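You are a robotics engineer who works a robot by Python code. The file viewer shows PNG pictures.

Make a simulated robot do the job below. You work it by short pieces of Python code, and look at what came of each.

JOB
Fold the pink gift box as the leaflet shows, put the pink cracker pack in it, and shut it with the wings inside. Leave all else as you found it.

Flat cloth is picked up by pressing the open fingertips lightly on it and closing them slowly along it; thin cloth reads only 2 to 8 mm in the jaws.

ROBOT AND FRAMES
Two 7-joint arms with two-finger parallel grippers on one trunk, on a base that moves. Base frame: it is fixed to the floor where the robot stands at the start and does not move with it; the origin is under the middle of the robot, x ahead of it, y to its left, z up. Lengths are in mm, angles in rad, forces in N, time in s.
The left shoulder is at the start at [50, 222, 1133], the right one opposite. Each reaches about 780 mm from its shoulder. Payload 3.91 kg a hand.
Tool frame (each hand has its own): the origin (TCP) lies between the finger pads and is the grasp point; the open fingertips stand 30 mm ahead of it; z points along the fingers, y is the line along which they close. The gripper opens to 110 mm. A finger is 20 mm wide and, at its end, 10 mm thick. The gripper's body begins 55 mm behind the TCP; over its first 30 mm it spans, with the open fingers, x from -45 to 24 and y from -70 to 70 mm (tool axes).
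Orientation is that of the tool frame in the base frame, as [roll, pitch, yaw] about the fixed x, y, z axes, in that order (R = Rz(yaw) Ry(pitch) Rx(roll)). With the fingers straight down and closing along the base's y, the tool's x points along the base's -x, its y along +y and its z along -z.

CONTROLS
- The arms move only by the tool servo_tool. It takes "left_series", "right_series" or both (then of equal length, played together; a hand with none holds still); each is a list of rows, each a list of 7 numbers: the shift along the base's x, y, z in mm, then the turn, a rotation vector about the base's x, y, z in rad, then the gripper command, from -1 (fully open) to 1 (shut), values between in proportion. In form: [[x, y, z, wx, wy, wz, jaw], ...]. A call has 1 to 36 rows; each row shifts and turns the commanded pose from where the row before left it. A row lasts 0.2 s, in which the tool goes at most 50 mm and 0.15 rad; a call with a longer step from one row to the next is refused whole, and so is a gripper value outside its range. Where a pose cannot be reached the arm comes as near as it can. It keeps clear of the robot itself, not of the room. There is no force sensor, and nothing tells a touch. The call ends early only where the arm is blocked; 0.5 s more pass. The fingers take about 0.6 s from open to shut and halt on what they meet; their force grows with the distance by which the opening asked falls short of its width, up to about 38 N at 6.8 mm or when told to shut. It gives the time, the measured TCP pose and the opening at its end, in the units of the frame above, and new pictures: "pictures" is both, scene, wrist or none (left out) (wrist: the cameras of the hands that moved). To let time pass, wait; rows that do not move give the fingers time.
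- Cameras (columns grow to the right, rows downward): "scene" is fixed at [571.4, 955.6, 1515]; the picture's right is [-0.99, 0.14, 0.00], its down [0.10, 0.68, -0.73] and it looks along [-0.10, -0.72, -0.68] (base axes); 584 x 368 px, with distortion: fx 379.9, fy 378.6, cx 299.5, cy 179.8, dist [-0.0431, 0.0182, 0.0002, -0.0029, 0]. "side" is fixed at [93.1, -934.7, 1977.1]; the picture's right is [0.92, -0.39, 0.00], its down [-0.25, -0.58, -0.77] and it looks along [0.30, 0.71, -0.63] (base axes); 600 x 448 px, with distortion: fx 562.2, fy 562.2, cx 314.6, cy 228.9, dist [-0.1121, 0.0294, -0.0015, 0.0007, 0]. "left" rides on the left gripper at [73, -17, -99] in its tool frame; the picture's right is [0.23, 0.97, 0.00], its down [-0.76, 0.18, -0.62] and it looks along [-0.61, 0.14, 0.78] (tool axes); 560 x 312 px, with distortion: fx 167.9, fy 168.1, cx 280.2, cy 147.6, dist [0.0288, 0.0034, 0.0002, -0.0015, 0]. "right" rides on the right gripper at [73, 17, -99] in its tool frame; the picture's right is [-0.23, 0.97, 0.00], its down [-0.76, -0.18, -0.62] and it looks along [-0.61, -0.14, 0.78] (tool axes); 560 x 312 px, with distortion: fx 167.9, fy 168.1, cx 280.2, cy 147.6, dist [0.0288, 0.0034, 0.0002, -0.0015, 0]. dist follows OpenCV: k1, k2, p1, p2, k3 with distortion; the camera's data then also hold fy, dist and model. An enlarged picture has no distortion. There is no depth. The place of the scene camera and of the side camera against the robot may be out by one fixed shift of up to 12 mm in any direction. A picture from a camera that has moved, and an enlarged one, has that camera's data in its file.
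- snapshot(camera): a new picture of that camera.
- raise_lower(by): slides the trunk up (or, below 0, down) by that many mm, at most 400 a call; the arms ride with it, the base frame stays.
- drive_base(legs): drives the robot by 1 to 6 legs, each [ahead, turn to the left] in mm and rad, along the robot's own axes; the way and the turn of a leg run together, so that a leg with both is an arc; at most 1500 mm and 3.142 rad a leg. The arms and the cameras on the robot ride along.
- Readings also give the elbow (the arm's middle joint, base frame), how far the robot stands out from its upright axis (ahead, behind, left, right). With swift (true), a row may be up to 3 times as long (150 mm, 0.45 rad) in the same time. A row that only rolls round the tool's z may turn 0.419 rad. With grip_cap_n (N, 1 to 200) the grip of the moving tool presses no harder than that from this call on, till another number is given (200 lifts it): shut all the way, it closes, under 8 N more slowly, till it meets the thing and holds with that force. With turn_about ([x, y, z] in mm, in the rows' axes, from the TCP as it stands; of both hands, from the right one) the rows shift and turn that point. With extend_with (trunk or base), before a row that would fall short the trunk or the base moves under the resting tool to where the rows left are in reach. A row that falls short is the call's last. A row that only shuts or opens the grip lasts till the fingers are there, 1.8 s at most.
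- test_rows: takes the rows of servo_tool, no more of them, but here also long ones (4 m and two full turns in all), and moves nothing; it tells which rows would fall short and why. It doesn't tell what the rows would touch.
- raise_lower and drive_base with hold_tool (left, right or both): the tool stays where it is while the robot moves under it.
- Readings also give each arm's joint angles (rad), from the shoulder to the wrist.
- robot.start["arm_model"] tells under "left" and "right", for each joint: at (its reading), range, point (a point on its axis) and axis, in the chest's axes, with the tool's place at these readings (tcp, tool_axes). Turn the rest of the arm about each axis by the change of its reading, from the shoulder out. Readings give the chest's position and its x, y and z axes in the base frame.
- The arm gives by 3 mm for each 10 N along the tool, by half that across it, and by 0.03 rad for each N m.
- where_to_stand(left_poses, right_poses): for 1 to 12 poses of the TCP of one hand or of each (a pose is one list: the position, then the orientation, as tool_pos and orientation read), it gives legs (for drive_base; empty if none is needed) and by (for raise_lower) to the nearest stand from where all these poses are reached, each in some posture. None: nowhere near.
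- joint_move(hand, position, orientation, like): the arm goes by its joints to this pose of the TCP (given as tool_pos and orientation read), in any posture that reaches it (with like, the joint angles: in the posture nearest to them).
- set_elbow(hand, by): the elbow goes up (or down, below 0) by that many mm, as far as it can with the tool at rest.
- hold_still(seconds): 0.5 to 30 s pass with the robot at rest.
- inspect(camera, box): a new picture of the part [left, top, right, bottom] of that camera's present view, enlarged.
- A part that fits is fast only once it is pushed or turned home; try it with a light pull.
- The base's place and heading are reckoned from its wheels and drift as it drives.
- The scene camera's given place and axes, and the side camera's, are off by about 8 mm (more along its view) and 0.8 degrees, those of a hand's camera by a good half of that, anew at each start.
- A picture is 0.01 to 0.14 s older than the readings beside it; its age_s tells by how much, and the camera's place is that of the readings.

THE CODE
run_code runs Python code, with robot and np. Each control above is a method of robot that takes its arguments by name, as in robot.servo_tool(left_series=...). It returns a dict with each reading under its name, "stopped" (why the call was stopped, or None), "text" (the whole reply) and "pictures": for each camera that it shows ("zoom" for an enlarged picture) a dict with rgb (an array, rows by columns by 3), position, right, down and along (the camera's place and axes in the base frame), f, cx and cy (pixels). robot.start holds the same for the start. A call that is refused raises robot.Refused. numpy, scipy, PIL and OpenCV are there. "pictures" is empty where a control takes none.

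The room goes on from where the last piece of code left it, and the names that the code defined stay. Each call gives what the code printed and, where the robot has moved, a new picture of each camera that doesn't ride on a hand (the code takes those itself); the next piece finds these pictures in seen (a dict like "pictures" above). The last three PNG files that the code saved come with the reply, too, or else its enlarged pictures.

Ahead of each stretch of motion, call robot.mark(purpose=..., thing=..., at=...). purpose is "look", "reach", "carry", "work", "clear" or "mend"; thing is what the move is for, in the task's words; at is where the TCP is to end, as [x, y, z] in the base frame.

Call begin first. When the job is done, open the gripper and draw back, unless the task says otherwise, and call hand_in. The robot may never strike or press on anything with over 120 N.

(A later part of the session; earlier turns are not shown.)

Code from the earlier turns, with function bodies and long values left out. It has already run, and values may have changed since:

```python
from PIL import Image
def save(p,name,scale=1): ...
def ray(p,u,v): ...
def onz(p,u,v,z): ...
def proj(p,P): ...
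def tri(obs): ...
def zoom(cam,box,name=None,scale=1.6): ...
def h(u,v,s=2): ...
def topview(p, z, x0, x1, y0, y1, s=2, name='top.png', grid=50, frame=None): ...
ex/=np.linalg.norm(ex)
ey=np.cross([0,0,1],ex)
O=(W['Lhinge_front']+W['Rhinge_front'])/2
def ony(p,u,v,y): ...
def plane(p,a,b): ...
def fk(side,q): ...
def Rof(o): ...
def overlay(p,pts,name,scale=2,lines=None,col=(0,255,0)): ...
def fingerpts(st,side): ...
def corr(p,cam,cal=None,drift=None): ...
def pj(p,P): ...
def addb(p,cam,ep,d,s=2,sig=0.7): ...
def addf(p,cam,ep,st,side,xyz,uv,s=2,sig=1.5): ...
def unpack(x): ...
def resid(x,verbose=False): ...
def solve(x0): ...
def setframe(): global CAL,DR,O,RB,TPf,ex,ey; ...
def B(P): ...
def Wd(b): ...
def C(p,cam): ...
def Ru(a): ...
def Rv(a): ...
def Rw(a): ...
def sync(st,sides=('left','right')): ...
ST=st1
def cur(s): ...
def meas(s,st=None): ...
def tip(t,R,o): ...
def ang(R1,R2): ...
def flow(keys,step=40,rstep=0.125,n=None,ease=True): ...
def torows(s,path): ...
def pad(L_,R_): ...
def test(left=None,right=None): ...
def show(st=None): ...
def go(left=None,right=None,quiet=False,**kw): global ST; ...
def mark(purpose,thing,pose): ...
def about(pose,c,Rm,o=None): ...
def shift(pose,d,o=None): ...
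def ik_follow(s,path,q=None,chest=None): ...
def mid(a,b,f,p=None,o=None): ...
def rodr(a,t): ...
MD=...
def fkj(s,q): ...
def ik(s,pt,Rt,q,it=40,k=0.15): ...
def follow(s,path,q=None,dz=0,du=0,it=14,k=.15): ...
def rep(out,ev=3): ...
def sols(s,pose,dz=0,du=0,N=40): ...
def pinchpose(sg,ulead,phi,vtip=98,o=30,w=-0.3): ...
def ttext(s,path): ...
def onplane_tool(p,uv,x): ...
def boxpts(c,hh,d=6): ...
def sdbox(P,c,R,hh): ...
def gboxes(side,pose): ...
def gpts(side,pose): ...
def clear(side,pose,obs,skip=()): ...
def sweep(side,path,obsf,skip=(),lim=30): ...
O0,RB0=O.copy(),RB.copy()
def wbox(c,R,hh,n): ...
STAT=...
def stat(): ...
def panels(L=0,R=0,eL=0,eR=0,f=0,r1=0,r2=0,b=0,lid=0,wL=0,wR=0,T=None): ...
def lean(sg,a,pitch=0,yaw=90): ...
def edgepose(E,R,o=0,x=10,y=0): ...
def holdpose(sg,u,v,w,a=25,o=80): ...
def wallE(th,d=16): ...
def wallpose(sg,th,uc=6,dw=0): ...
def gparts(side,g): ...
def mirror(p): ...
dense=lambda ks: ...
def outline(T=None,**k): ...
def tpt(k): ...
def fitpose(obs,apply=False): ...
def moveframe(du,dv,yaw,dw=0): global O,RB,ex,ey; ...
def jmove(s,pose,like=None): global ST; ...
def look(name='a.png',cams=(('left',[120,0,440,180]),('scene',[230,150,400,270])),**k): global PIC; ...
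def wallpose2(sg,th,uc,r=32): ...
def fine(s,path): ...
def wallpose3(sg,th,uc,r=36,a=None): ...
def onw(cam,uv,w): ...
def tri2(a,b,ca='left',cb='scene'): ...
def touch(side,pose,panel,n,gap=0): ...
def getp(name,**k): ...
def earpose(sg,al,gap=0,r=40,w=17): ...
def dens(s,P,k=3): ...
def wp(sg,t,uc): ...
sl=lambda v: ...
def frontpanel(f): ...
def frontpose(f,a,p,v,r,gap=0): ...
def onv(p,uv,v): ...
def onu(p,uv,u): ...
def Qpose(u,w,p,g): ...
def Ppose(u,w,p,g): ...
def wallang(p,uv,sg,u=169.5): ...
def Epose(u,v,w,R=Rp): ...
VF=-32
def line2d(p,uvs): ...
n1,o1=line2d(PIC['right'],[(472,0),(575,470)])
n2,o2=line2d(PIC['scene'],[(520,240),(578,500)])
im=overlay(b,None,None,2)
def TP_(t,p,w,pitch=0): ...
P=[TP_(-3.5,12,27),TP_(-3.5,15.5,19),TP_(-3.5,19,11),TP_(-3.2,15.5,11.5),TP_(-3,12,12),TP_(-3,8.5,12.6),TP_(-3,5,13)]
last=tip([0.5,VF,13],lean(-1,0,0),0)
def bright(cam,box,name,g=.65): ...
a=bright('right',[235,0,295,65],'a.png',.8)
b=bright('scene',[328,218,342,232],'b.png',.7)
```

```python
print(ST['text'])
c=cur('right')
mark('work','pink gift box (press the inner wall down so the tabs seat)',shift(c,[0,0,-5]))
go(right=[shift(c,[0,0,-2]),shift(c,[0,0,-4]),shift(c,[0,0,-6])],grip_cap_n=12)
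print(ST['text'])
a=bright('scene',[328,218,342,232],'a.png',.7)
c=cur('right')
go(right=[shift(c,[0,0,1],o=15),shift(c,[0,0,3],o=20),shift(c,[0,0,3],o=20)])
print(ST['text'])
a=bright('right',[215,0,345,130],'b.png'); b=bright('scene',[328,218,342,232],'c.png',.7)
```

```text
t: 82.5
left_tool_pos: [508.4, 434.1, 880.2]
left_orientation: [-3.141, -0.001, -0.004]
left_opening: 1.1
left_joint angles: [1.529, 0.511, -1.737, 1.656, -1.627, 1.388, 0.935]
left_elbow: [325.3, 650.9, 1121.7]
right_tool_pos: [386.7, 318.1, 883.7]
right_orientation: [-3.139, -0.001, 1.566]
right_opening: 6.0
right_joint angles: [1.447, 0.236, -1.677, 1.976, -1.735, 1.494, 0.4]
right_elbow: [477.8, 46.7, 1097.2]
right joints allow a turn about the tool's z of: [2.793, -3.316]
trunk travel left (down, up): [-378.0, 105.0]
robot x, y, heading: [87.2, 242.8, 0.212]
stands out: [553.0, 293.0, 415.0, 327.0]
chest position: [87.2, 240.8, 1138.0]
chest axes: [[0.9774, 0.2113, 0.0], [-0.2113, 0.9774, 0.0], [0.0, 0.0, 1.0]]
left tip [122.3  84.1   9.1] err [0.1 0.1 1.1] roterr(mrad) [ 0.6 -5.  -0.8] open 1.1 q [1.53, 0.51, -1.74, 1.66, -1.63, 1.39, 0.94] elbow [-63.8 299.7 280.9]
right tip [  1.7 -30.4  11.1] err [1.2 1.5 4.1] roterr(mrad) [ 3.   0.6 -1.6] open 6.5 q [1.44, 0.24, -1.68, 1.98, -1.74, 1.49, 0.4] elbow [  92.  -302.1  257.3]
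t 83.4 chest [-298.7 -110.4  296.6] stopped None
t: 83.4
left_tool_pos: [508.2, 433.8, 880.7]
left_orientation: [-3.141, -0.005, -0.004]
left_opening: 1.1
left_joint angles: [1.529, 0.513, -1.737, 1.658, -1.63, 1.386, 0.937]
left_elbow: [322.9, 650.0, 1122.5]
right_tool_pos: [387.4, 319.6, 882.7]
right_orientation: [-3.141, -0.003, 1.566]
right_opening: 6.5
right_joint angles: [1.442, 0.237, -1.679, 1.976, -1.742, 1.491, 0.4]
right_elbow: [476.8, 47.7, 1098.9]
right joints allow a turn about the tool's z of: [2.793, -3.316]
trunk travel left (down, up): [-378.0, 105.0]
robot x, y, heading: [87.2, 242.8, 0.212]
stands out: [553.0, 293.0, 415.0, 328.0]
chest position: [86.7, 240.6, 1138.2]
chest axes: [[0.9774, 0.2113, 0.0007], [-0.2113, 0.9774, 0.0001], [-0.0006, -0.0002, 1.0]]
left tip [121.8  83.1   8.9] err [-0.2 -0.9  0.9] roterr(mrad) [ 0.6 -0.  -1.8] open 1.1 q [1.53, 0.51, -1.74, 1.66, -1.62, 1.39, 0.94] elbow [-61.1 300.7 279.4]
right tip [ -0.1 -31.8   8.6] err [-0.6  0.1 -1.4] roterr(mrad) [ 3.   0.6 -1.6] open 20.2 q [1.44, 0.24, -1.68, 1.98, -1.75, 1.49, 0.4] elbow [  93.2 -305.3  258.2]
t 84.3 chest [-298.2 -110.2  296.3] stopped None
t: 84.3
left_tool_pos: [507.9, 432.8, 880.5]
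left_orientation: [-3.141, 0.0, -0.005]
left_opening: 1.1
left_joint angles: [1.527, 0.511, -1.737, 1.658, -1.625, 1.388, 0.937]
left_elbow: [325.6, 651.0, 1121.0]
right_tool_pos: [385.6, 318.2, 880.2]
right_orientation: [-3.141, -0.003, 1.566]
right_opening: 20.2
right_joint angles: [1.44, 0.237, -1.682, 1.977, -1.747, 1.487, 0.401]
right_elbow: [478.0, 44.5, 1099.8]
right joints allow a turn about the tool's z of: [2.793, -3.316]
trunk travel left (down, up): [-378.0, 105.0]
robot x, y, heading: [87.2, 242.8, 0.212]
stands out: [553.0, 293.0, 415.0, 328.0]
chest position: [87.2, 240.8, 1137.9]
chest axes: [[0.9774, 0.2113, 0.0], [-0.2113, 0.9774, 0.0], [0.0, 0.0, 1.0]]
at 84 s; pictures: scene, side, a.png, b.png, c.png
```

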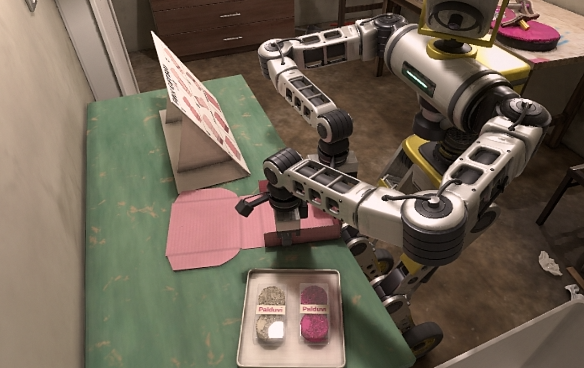

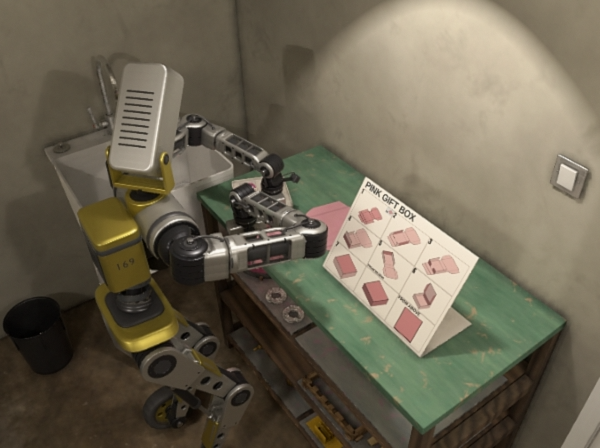

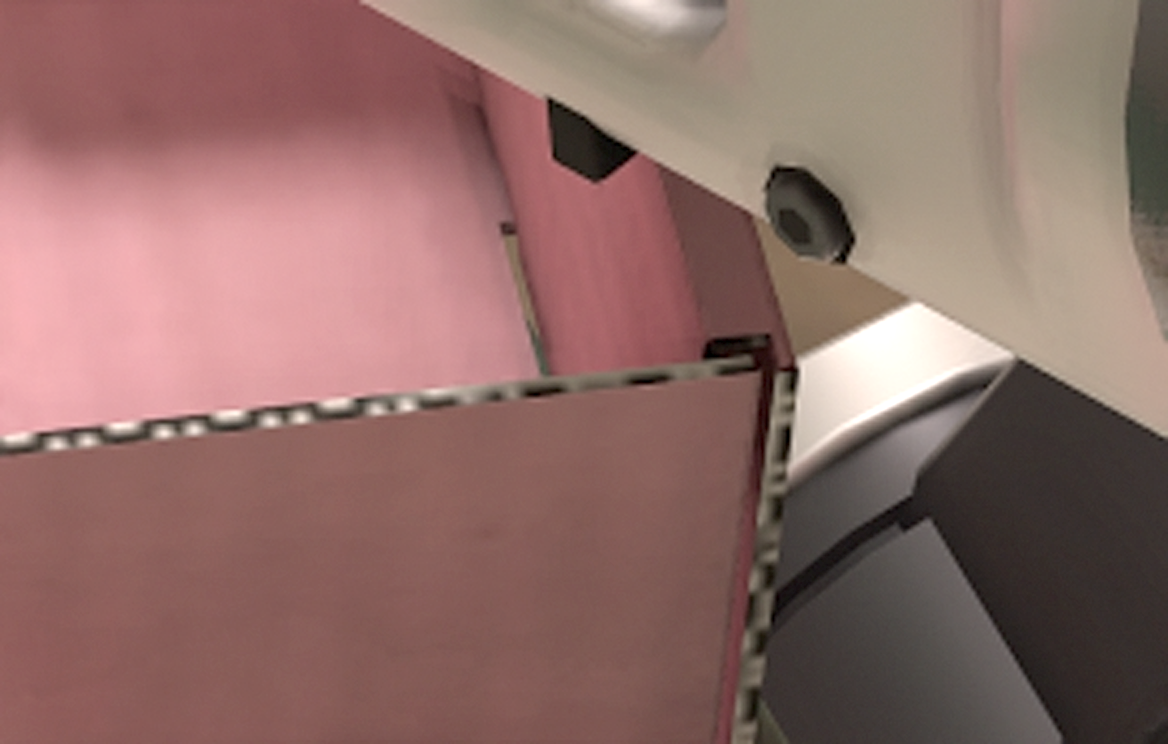

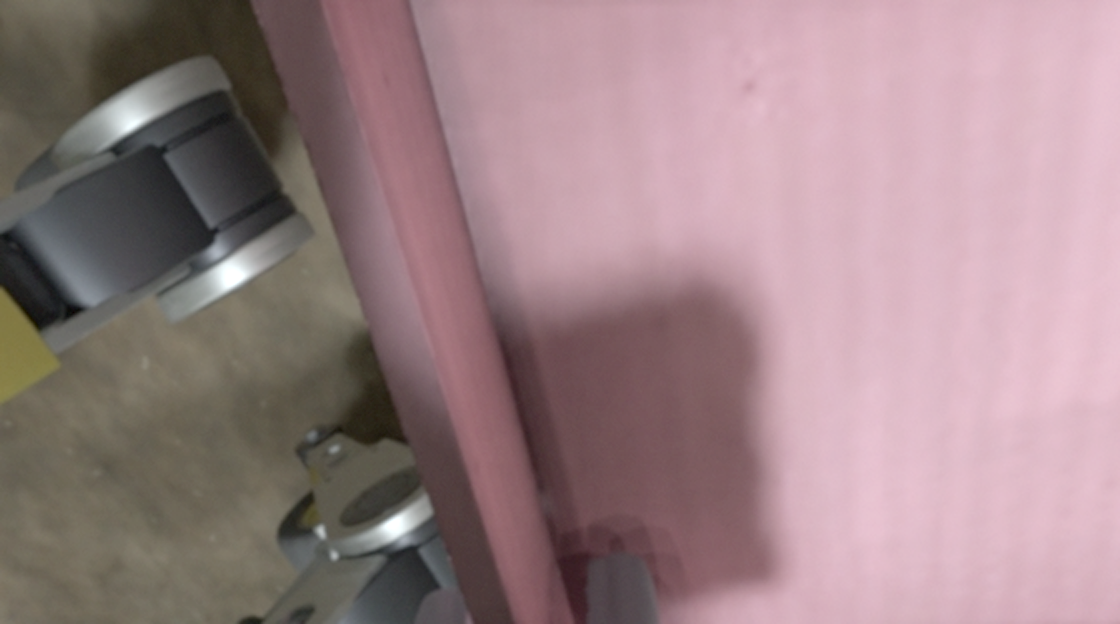

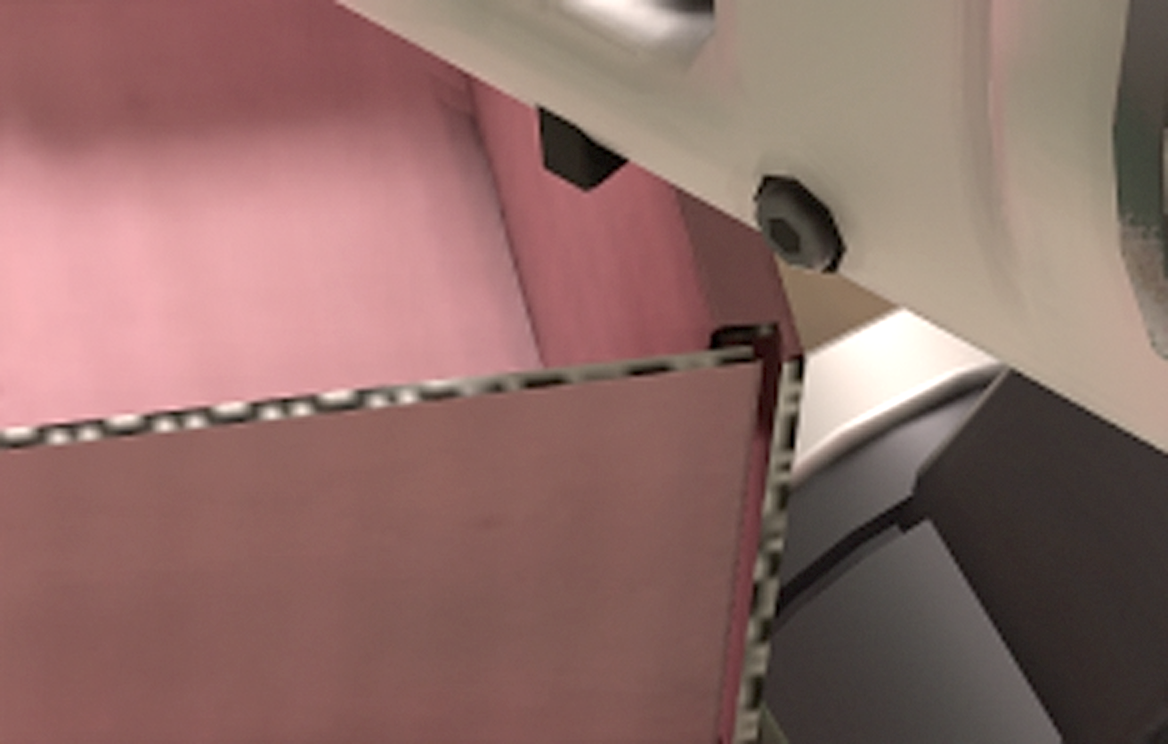

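```python
a=bright('scene',[160,175,230,215],'a.png',.8)
print('leaf rear corner',end=' '); b=bright('scene',[150,140,370,300],'b.png',.9)
```

```text
leaf rear corner
at 84 s; pictures: a.png, b.png
```

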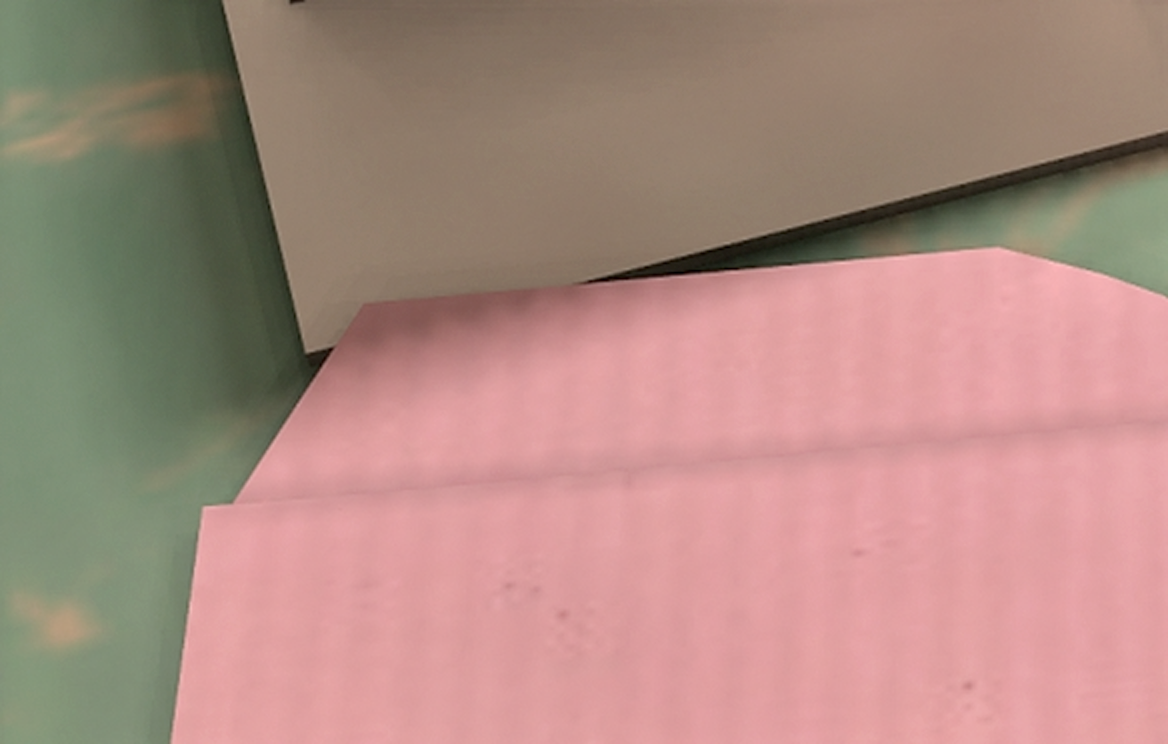

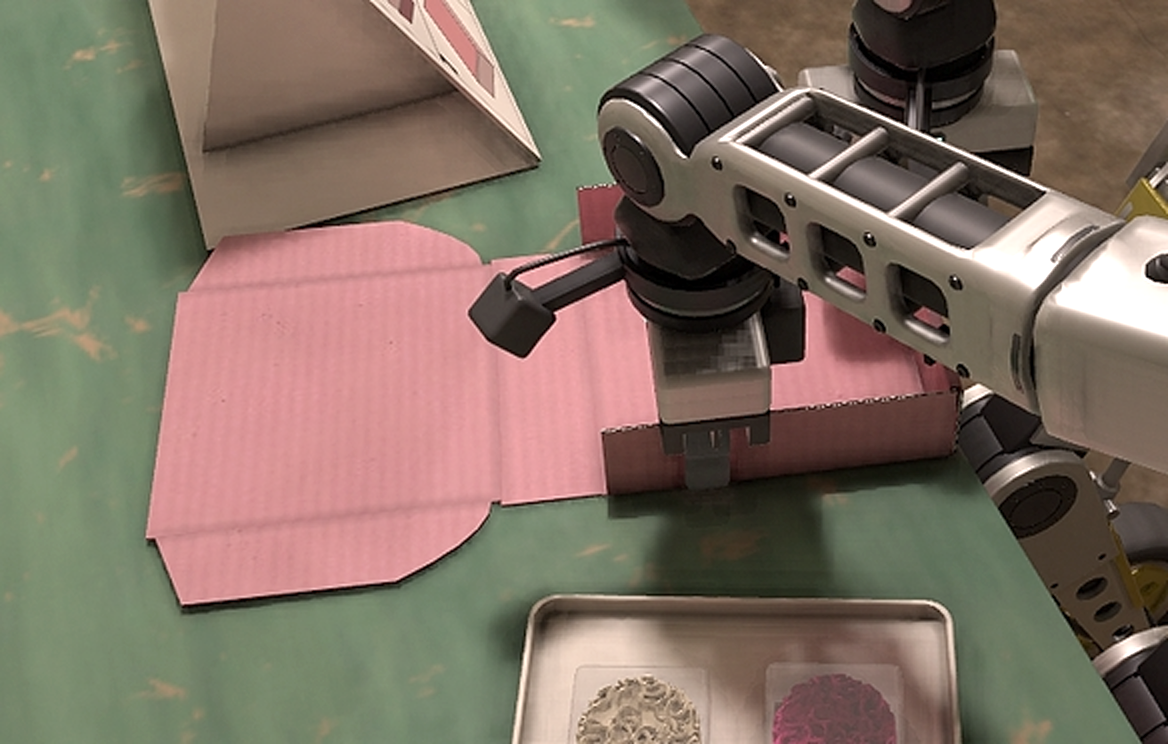

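```python
show()
print(O,RB,O0,RB0)
```

```text
left tip [121.8  83.1   8.9] err [-0.2 -0.9  0.9] roterr(mrad) [ 0.6 -0.  -1.8] open 1.1 q [1.53, 0.51, -1.74, 1.66, -1.62, 1.39, 0.94] elbow [-61.1 300.7 279.4]
right tip [ -0.1 -31.8   8.6] err [-0.6  0.1 -1.4] roterr(mrad) [ 3.   0.6 -1.6] open 20.2 q [1.44, 0.24, -1.68, 1.98, -1.75, 1.49, 0.4] elbow [  93.2 -305.3  258.2]
t 84.3 chest [-298.2 -110.2  296.3] stopped None
[385.8 350.1 841.6] [[ 1.  0.  0.]
 [-0.  1.  0.]
 [ 0.  0.  1.]] [447.7 320.7 841.2] [[ 1.  -0.2  0. ]
 [ 0.2  1.   0. ]
 [ 0.   0.   1. ]]
at 84 s; pictures: none, as the robot has not moved
```

```python
a=robot.snapshot(camera='scene')['pictures']['scene']; b=robot.snapshot(camera='side')['pictures']['side']
Image.fromarray(a['rgb']).resize((1168,736),Image.LANCZOS).save('a.png')
Image.fromarray(b['rgb']).resize((1200,896),Image.LANCZOS).save('b.png')
z=zoom('scene',[220,130,420,290]); Image.fromarray(z['rgb']).save('c.png'); print(z['rgb'].shape)
for s in STAT: print(s[3],np.round((s[0]-O0)@RB0,0),np.round(s[2],0))
```

```text
(372, 584, 3)
table [ 262. -149.  -16.] [300. 575.  15.]
tray [131. 266.   7.] [ 96. 100.   9.]
packs [131. 266.  15.] [72. 64. 16.]
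leaflet [ 171. -358.  135.] [  3. 210. 150.]
leafbase [ 200. -358.    0.] [ 90. 208.   3.]
sink [-140.  720. -150.] [320. 275. 200.]
at 84 s; pictures: a.png, b.png, c.png
```

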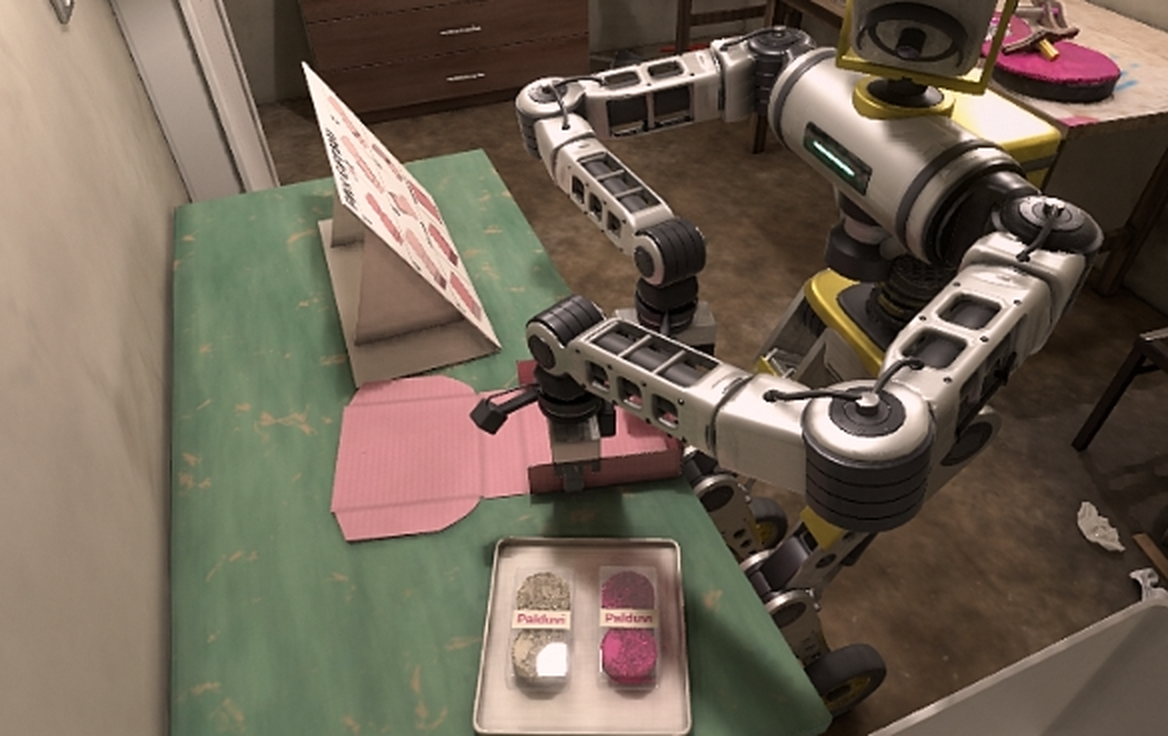

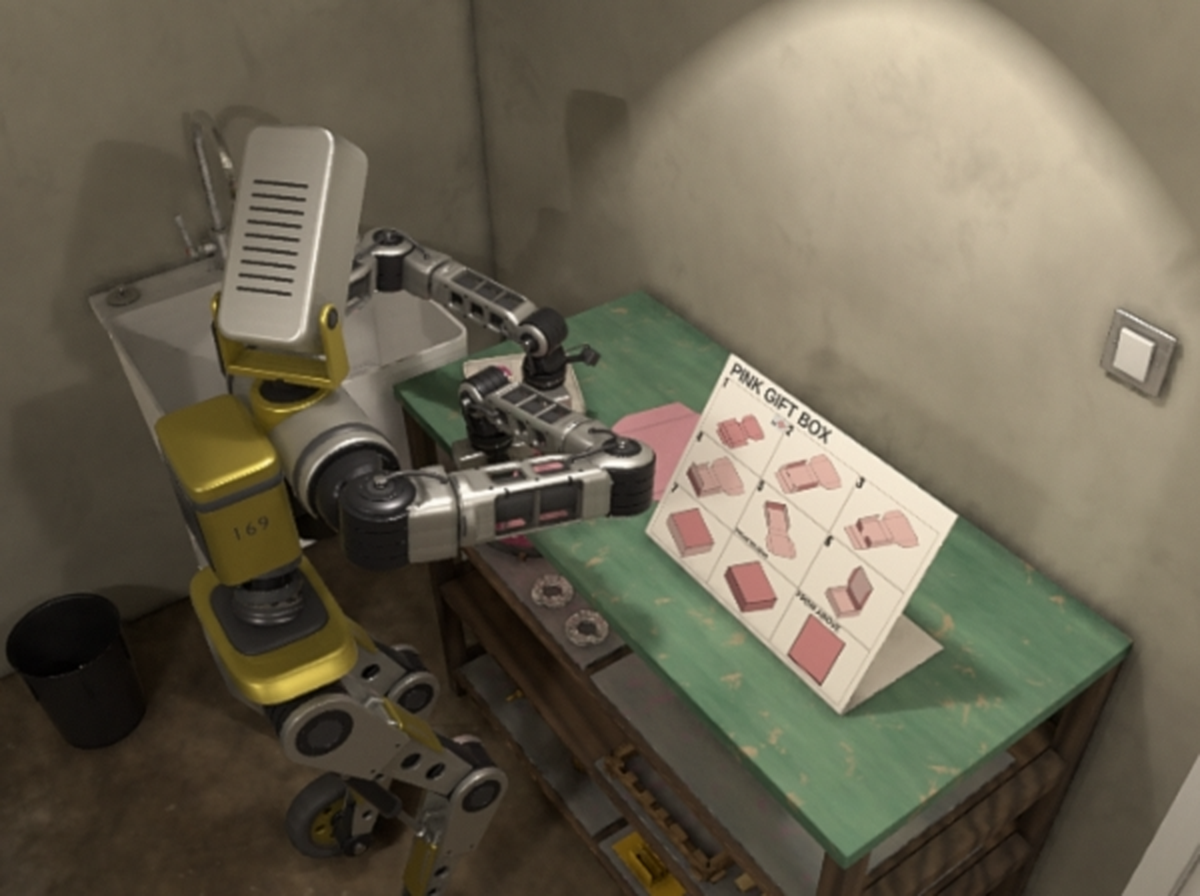

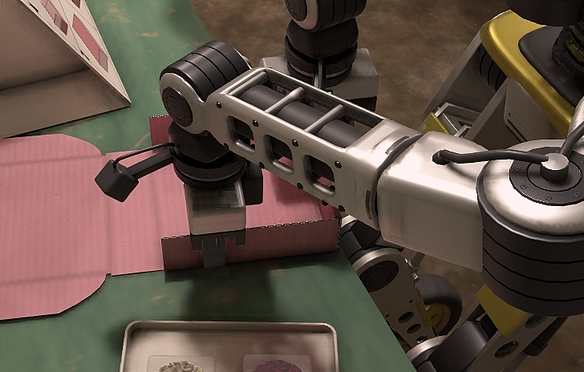

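```python
z=zoom('side',[320,175,480,360]); Image.fromarray(z['rgb']).resize((z['rgb'].shape[1]*2,z['rgb'].shape[0]*2),Image.LANCZOS).save('a.png')
z=zoom('side',[385,265,460,350]); Image.fromarray(z['rgb']).resize((z['rgb'].shape[1]*2,z['rgb'].shape[0]*2),Image.LANCZOS).save('b.png')
z=zoom('side',[325,235,410,315]); Image.fromarray(z['rgb']).resize((z['rgb'].shape[1]*2,z['rgb'].shape[0]*2),Image.LANCZOS).save('c.png')
```

```text
at 84 s; pictures: a.png, b.png, c.png
```

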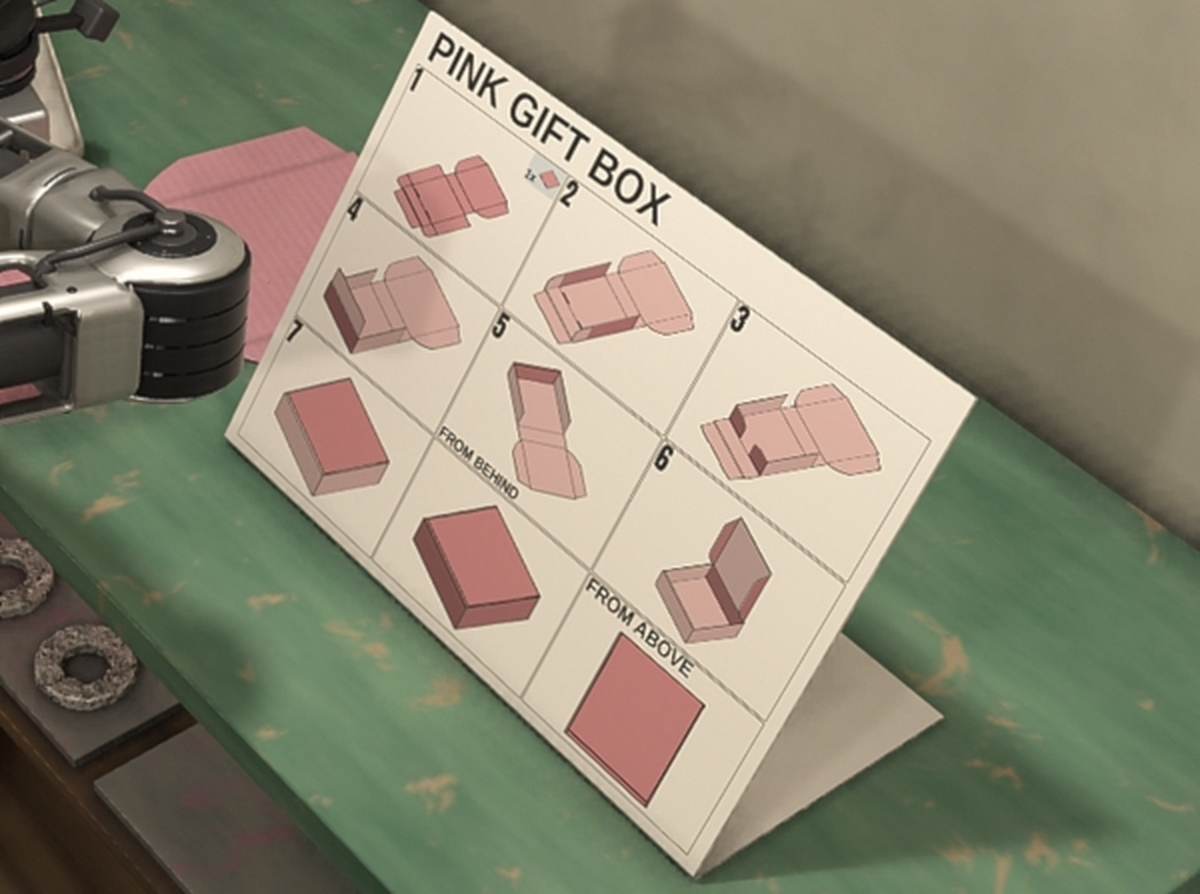

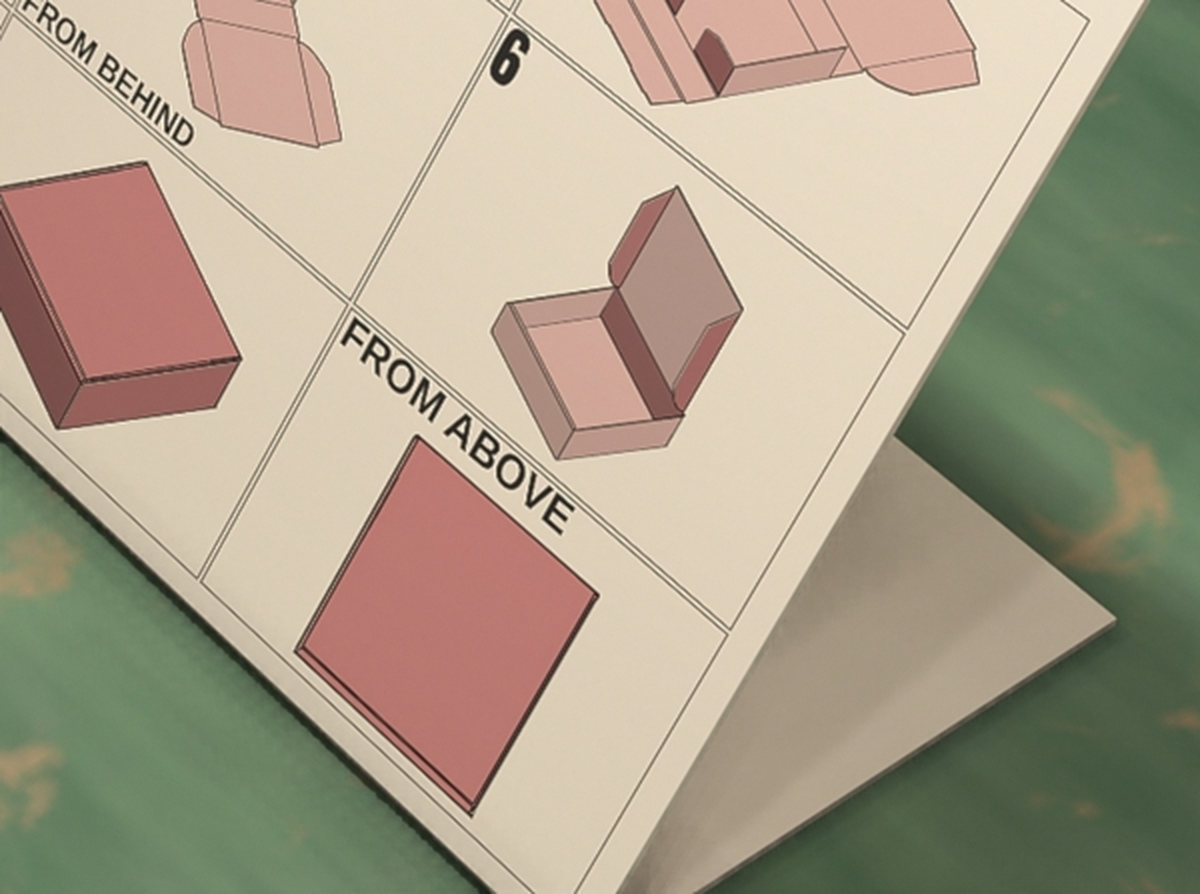

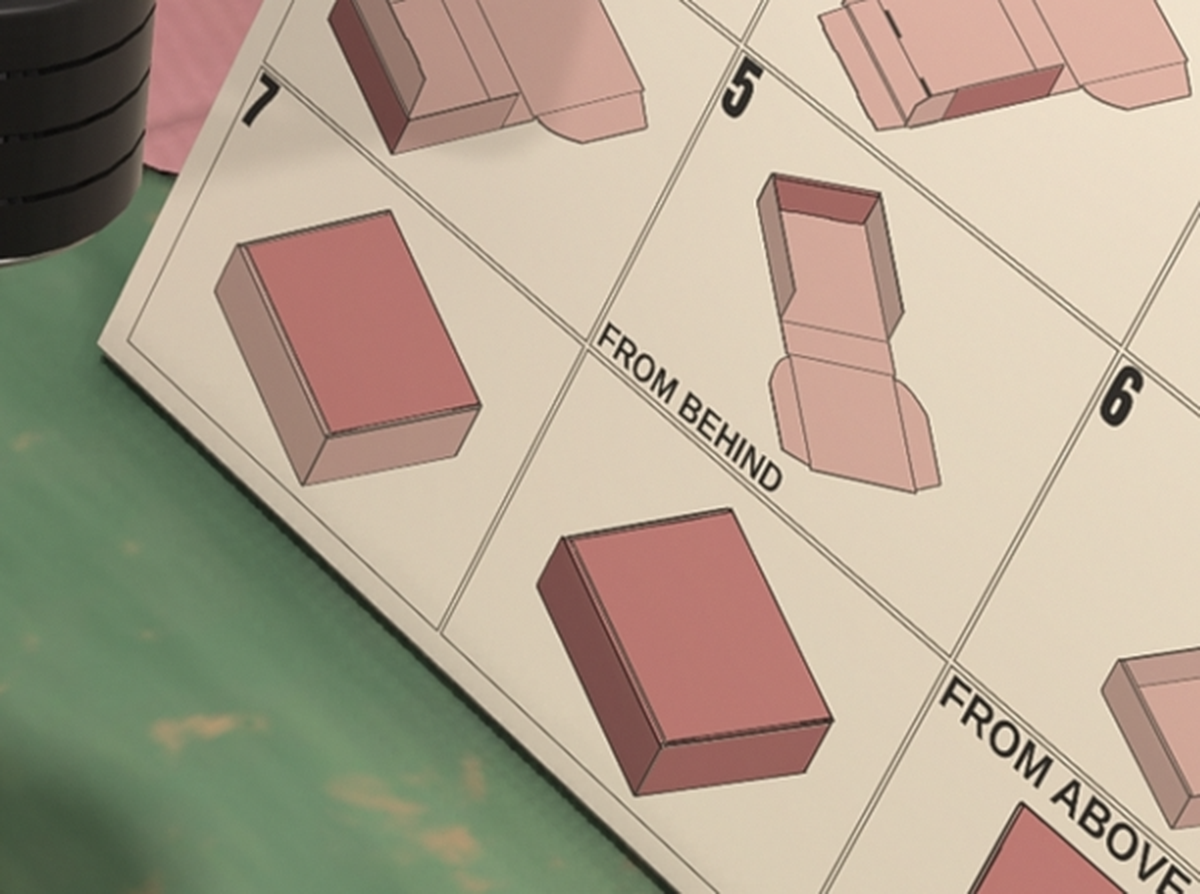

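```python
print('O in table',np.round((O-O0)@RB0,1),'yaw',np.degrees(np.arctan2(RB[1,0],RB[0,0])-0.2178).round(2))
print(MD['left'][3].round(2).tolist(), MD['right'][3].round(2).tolist())
def chT(T,c,Rm): c=np.array(c,float); return (T[0]+T[1]@(c-Rm@c),T[1]@Rm)
I0=(np.zeros(3),np.eye(3))
def lidT(b,l,T=None): return chT(chT(T or I0,[170.5,0,-.75],Rv(-b)),[221,0,-.75],Rv(-l))
def wingT(sg,b,l,th,T=None): return chT(lidT(b,l,T),[0,80*sg,-.75],Ru(sg*th))
def app(T,p): return (T[0]+T[1]@p[0],T[1]@p[1],p[2])
def wflat(sg,s,d,al,o):
    a=np.radians(al); z=-np.array([np.cos(a),sg*np.sin(a),0]); x=np.array([np.sin(a),-sg*np.cos(a),0])
    return tip([221+s,sg*(80+d),-.75],np.stack([x,np.cross(z,x),z],1),o)
def wingpose(sg,b,l,th,s=125,d=20,al=10,o=0,dx=(0,0,0)): return shift(app(wingT(sg,b,l,th),wflat(sg,s,d,al,o)),dx)
LOCK=dict(L=90,R=90,eL=90,eR=90,f=90,r1=90,r2=90)
Osave,RBsave=O.copy(),RB.copy()
def setframe(O_,RB_):
    global O,RB,ex,ey
    O=np.array(O_,float); RB=np.array(RB_); ex,ey=RB[:,0],RB[:,1]
O1=O0+RB0@np.array([-54,42,0.4]); RB1=RB0.copy()
setframe(O1,RB1)
def S24(sg,al=10,th=95,back=100,dv=-15,lam0=112):
    T0=180-lam0
    st=wingpose(sg,T0*.53,T0*.47,0,al=al,o=40); 
    Rup=wingpose(sg,42,42,0,al=al)[1]
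    st=tip(st[0]+30*st[1][:,2],Rup,40)
    K=[shift(st,-60*Rup[:,2]),st,wingpose(sg,45,45,0,al=al)]
    P=flow([cur('left' if sg>0 else 'right'),shift(cur('left' if sg>0 else 'right'),[0,sg*40,120])]+K)
    n0=len(P)
    for f in np.linspace(0,1,15)[1:]: P.append(wingpose(sg,45+8*f,45+8*f,th*f,al=al,dx=(back*.2*f,dv*.2*f,0)))
    for f in np.linspace(0,1,10)[1:]: P.append(wingpose(sg,53+27*f,53+27*f,th,al=al,dx=(back*(.2+.8*f),dv*(.2+.8*f),0)))
    return P,n0
for sg,s in((1,'left'),(-1,'right')):
    P,n0=S24(sg); print(s,n0,len(P)); rep(follow(s,P),3); sweep(s,P,stat())
PL,_=S24(1); PR,_=S24(-1)
for i in range(-23,0,2): print(i,clear('left',PL[i],gboxes('right',PR[i])))
setframe(Osave,RBsave)
```

```text
O in table [-54.1  42.1   0.4] yaw -12.66
[[-1.15, 2.97], [-0.4, 2.57], [-2.57, 2.57], [0.03, 2.51], [-2.86, 2.86], [-2.01, 2.01], [-3.0, 3.0]] [[-1.15, 2.97], [-0.4, 2.57], [-2.57, 2.57], [0.03, 2.51], [-2.86, 2.86], [-2.01, 2.01], [-3.0, 3.0]]
left 18 41
0 [1.57, 0.54, -1.72, 1.68, -1.59, 1.42, 0.93] err 0.0 elbow [  2.  314.5 293.7] margin 0.58
3 [1.83, 0.64, -1.73, 1.71, -1.36, 1.53, 0.8] err 0.0 elbow [-19.9 339.7 357.8] margin 0.48
6 [1.92, 0.62, -1.78, 1.56, -1.24, 1.52, 0.29] err 0.0 elbow [-23.5 335.2 379.5] margin 0.48
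9 [1.94, 0.5, -1.83, 1.22, -1.13, 1.56, -0.3] err 0.0 elbow [ -9.5 303.8 390. ] margin 0.45
12 [1.92, 0.32, -1.91, 0.82, -1.0, 1.64, -0.9] err 0.0 elbow [  8.9 255.3 389.7] margin 0.37
15 [1.86, 0.31, -2.0, 0.84, -0.94, 1.53, -1.11] err 0.0 elbow [ 15.9 251.6 369.7] margin 0.48
18 [2.02, 0.57, -1.99, 1.44, -1.08, 1.31, -0.7] err 0.0 elbow [-25.2 324.5 400.9] margin 0.57
21 [2.06, 0.64, -2.0, 1.63, -1.21, 1.21, -0.21] err 0.0 elbow [-38.7 341.  406.6] margin 0.56
24 [2.09, 0.67, -2.0, 1.78, -1.37, 1.16, 0.3] err 0.0 elbow [-45.8 348.1 410.1] margin 0.56
27 [2.09, 0.66, -1.99, 1.89, -1.52, 1.16, 0.82] err 0.0 elbow [-45.6 346.3 412.5] margin 0.57
30 [2.09, 0.62, -1.98, 1.96, -1.65, 1.21, 1.31] err 0.0 elbow [-39.6 336.7 414.4] margin 0.55
33 [2.05, 0.62, -2.01, 2.17, -2.02, 1.24, 1.75] err 0.0 elbow [-35.9 337.7 405.6] margin 0.34
36 [1.87, 0.58, -2.1, 2.34, -2.6, 1.46, 2.1] err 0.0 elbow [-13.2 326.  364.2] margin 0.17
39 [1.92, 0.13, -2.55, 2.28, -2.84, 1.68, 2.72] err 8.0 elbow [ 20.1 206.2 382.9] margin 0.02
40 [1.85, 0.03, -2.55, 2.21, -2.84, 1.8, 2.82] err 27.6 elbow [ 26.8 176.1 361.7] margin 0.02
left {}
right 17 40
0 [1.51, 0.26, -1.68, 2.01, -1.68, 1.48, 0.4] err 0.0 elbow [  25.5 -322.9  276.3] margin 0.51
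3 [1.8, 0.38, -1.61, 2.09, -1.36, 1.5, 0.35] err 0.0 elbow [  10.1 -356.6  360.3] margin 0.42
6 [1.9, 0.47, -1.65, 1.88, -1.23, 1.5, -0.02] err 0.0 elbow [  -6.7 -381.8  384.8] margin 0.51
9 [1.92, 0.31, -1.75, 1.22, -1.11, 1.57, -0.61] err 0.0 elbow [   6.5 -339.3  390.8] margin 0.44
12 [1.86, 0.02, -1.86, 0.48, -0.99, 1.72, -1.1] err 0.0 elbow [  21.2 -252.2  374.7] margin 0.29
15 [1.9, 0.25, -1.93, 1.09, -1.01, 1.39, -0.83] err 0.0 elbow [  12.8 -322.8  383.9] margin 0.62
18 [2.02, 0.36, -1.98, 1.41, -1.08, 1.23, -0.43] err 0.0 elbow [  -6.2 -353.9  411.6] margin 0.59
21 [2.07, 0.39, -2.01, 1.58, -1.2, 1.14, 0.08] err 0.0 elbow [ -15.9 -363.3  424.9] margin 0.56
24 [2.11, 0.39, -2.01, 1.71, -1.36, 1.1, 0.6] err 0.0 elbow [ -20.  -363.1  432.7] margin 0.55
27 [2.11, 0.36, -2.01, 1.79, -1.49, 1.12, 1.11] err 0.0 elbow [ -18.9 -354.5  436.4] margin 0.56
30 [2.11, 0.31, -1.99, 1.83, -1.59, 1.18, 1.58] err 0.0 elbow [ -14.5 -340.1  437.3] margin 0.57
33 [2.07, 0.31, -2.05, 2.11, -2.1, 1.26, 2.03] err 0.0 elbow [  -8.1 -338.9  425.8] margin 0.41
36 [1.92, 0.19, -2.21, 2.22, -2.58, 1.54, 2.38] err 0.0 elbow [  14.5 -307.2  387.4] margin 0.28
39 [1.79, -0.06, -2.5, 2.1, -2.84, 1.81, 2.71] err 2.6 elbow [  26.8 -236.6  343.7] margin 0.02
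right {'leaflet': (22.1, 'r.box', 'leaflet', 13)}
-23 {'r': (41.7, 'l.cam', 'r.cam')}
-21 {'r': (47.9, 'l.cam', 'r.cam')}
-19 {'r': (60.2, 'l.cam', 'r.cam')}
-17 {'r': (78.2, 'l.cam', 'r.cam')}
-15 {'r': (57.8, 'l.body', 'r.body')}
-13 {'r': (41.9, 'l.body', 'r.body')}
-11 {'r': (32.7, 'l.body', 'r.body')}
-9 {'r': (20.6, 'l.body', 'r.body')}
-7 {'r': (20.6, 'l.body', 'r.body')}
-5 {'r': (20.6, 'l.body', 'r.body')}
-3 {'r': (20.6, 'l.body', 'r.body')}
-1 {'r': (20.6, 'l.body', 'r.body')}
at 84 s; pictures: none, as the robot has not moved
```

```python
setframe(O1,RB1)
def S24k(sg,al=10,th=95,back=100,dv=-15,bend=80,lam0=110,s=125,d=20):
    sd='left' if sg>0 else 'right'; T0=180-lam0
    st=wingpose(sg,T0*.53,T0*.47,0,al=al,o=40); Rup=wingpose(sg,42,42,0,al=al)[1]; st=tip(st[0]+30*st[1][:,2],Rup,40)
    P=[shift(cur(sd),[0,sg*60,130]),shift(st,-60*Rup[:,2]),st,wingpose(sg,45,45,0,al=al,s=s,d=d)]
    for f in np.linspace(0,1,9)[1:]: P.append(wingpose(sg,45+8*f,45+8*f,th*f,al=al,s=s,d=d,dx=(back*.2*f,dv*.2*f,0)))
    for f in np.linspace(0,1,10)[1:]: P.append(wingpose(sg,53+(bend-53)*f,53+(bend-53)*f,th,al=al,s=s,d=d,dx=(back*(.2+.8*f),dv*(.2+.8*f),0)))
    return P
for kw in (dict(),dict(bend=76),dict(bend=76,th=90)):
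    print(kw); test(S24k(1,**kw),S24k(-1,**kw))
setframe(Osave,RBsave)
```

```text
{}
left hand would fall short: row 21 (row 21: joint 3, 5 at its end (1 is at the shoulder); short by 17.0 mm and 0.122 rad; another posture of the arm reaches the last pose; with extend_with the robot looks for a place from which the rows are in reach)
{'bend': 76}
every row is in reach
{'bend': 76, 'th': 90}
every row is in reach
at 84 s; pictures: scene, side
```

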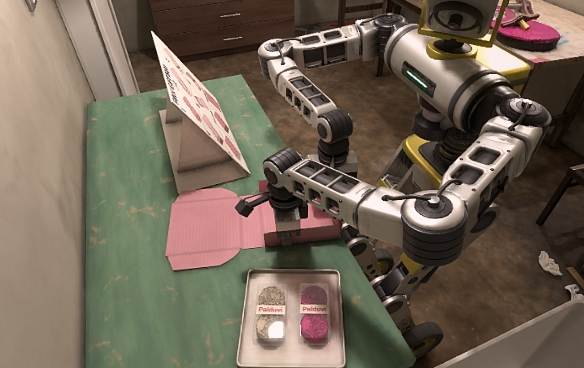

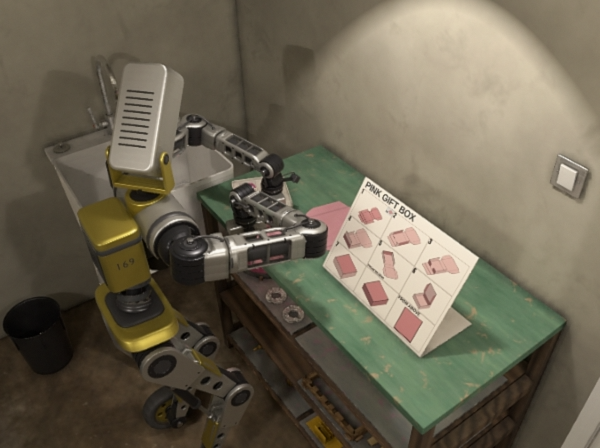

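```python
setframe(O1,RB1)
def ttest(L_,R_):
    L_,R_=pad(L_,R_)
    return robot.test_rows(left_series=torows('left',L_),right_series=torows('right',R_))['text']
for kw in (dict(bend=76,th=98),dict(bend=76,th=102),dict(bend=76,th=115),dict(bend=80,back=150),dict(bend=80,al=5,back=130),dict(bend=82,al=0,back=130,dv=-25)):
    L_,R_=S24k(1,**kw),S24k(-1,**kw)
    print(kw,clear('left',L_[-1],gboxes('right',R_[-1])),clear('left',L_[2],gboxes('right',R_[2])),ttest(L_,R_)[:420])
setframe(Osave,RBsave)
```

```text
{'bend': 76, 'th': 98} {'r': (14.3, 'l.body', 'r.body')} {'r': (41.1, 'l.cam', 'r.cam')} every row is in reach
{'bend': 76, 'th': 102} {'r': (6.5, 'l.body', 'r.body')} {'r': (41.1, 'l.cam', 'r.cam')} every row is in reach
{'bend': 76, 'th': 115} {'r': (-5.1, 'l.body', 'r.body')} {'r': (41.1, 'l.cam', 'r.cam')} every row is in reach
{'bend': 80, 'back': 150} {'r': (20.6, 'l.body', 'r.body')} {'r': (41.1, 'l.cam', 'r.cam')} left hand would fall short: row 20, 21 (row 20: joint 3, 5 at its end (1 is at the shoulder); short by 6.0 mm and 0.035 rad; the last pose is in reach with the trunk moved by 50.0 mm; with extend_with the robot looks for a place from which the rows are in reach)
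{'bend': 80, 'al': 5, 'back': 130} {'r': (22.6, 'l.body', 'r.body')} {'r': (17.9, 'l.cam', 'r.cam')} left hand would fall short: row 21 (row 21: joint 3, 5 at its end (1 is at the shoulder); short by 12.0 mm and 0.07 rad; the last pose is in reach with the trunk moved by 50.0 mm; with extend_with the robot looks for a place from which the rows are in reach)
{'bend': 82, 'al': 0, 'back': 130, 'dv': -25} {'r': (24.6, 'l.body', 'r.body')} {'r': (-4.0, 'l.cam', 'r.cam')} left hand would fall short: row 21 (row 21: joint 3, 5 at its end (1 is at the shoulder); short by 9.0 mm and 0.052 rad; the last pose is in reach with the trunk moved by 50.0 mm; with extend_with the robot looks for a place from which the rows are in reach)
at 84 s; pictures: scene, side
```

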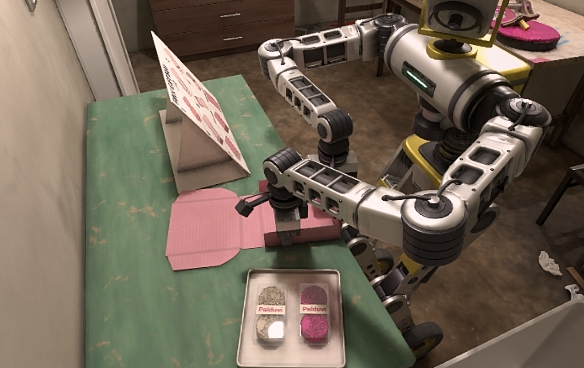

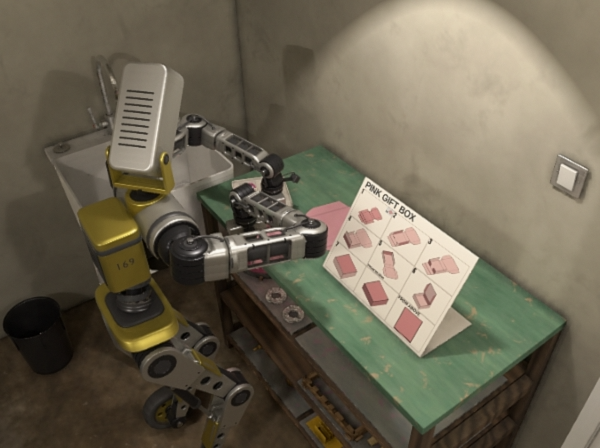

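```python
Lc=cur('left'); Rc_=cur('right')
print(clear('left',Lc,gboxes('right',Rc_)))
for gap in (40,25,15,5,-10,-40):
    tgt=(Lc[0]+np.array([0,-128-gap,0]),Lc[1],0)
    P=[shift(Rc_,[0,-120,0]),shift(tgt,[0,-60,0]),tgt]
    print(gap,clear('right',tgt,gboxes('left',Lc)),ttext('right',P)[:300])
```

```text
{'r': (36.5, 'l.box', 'r.cam')}
40 {'l': (40.0, 'r.body', 'l.body')} every row is in reach
25 {'l': (25.0, 'r.body', 'l.body')} every row is in reach
15 {'l': (15.0, 'r.body', 'l.body')} every row is in reach
5 {'l': (5.0, 'r.body', 'l.body')} every row is in reach
-10 {'l': (-10.0, 'r.body', 'l.body')} every row is in reach
-40 {'l': (-25.0, 'r.body', 'l.body')} every row is in reach
at 84 s; pictures: scene, side
```

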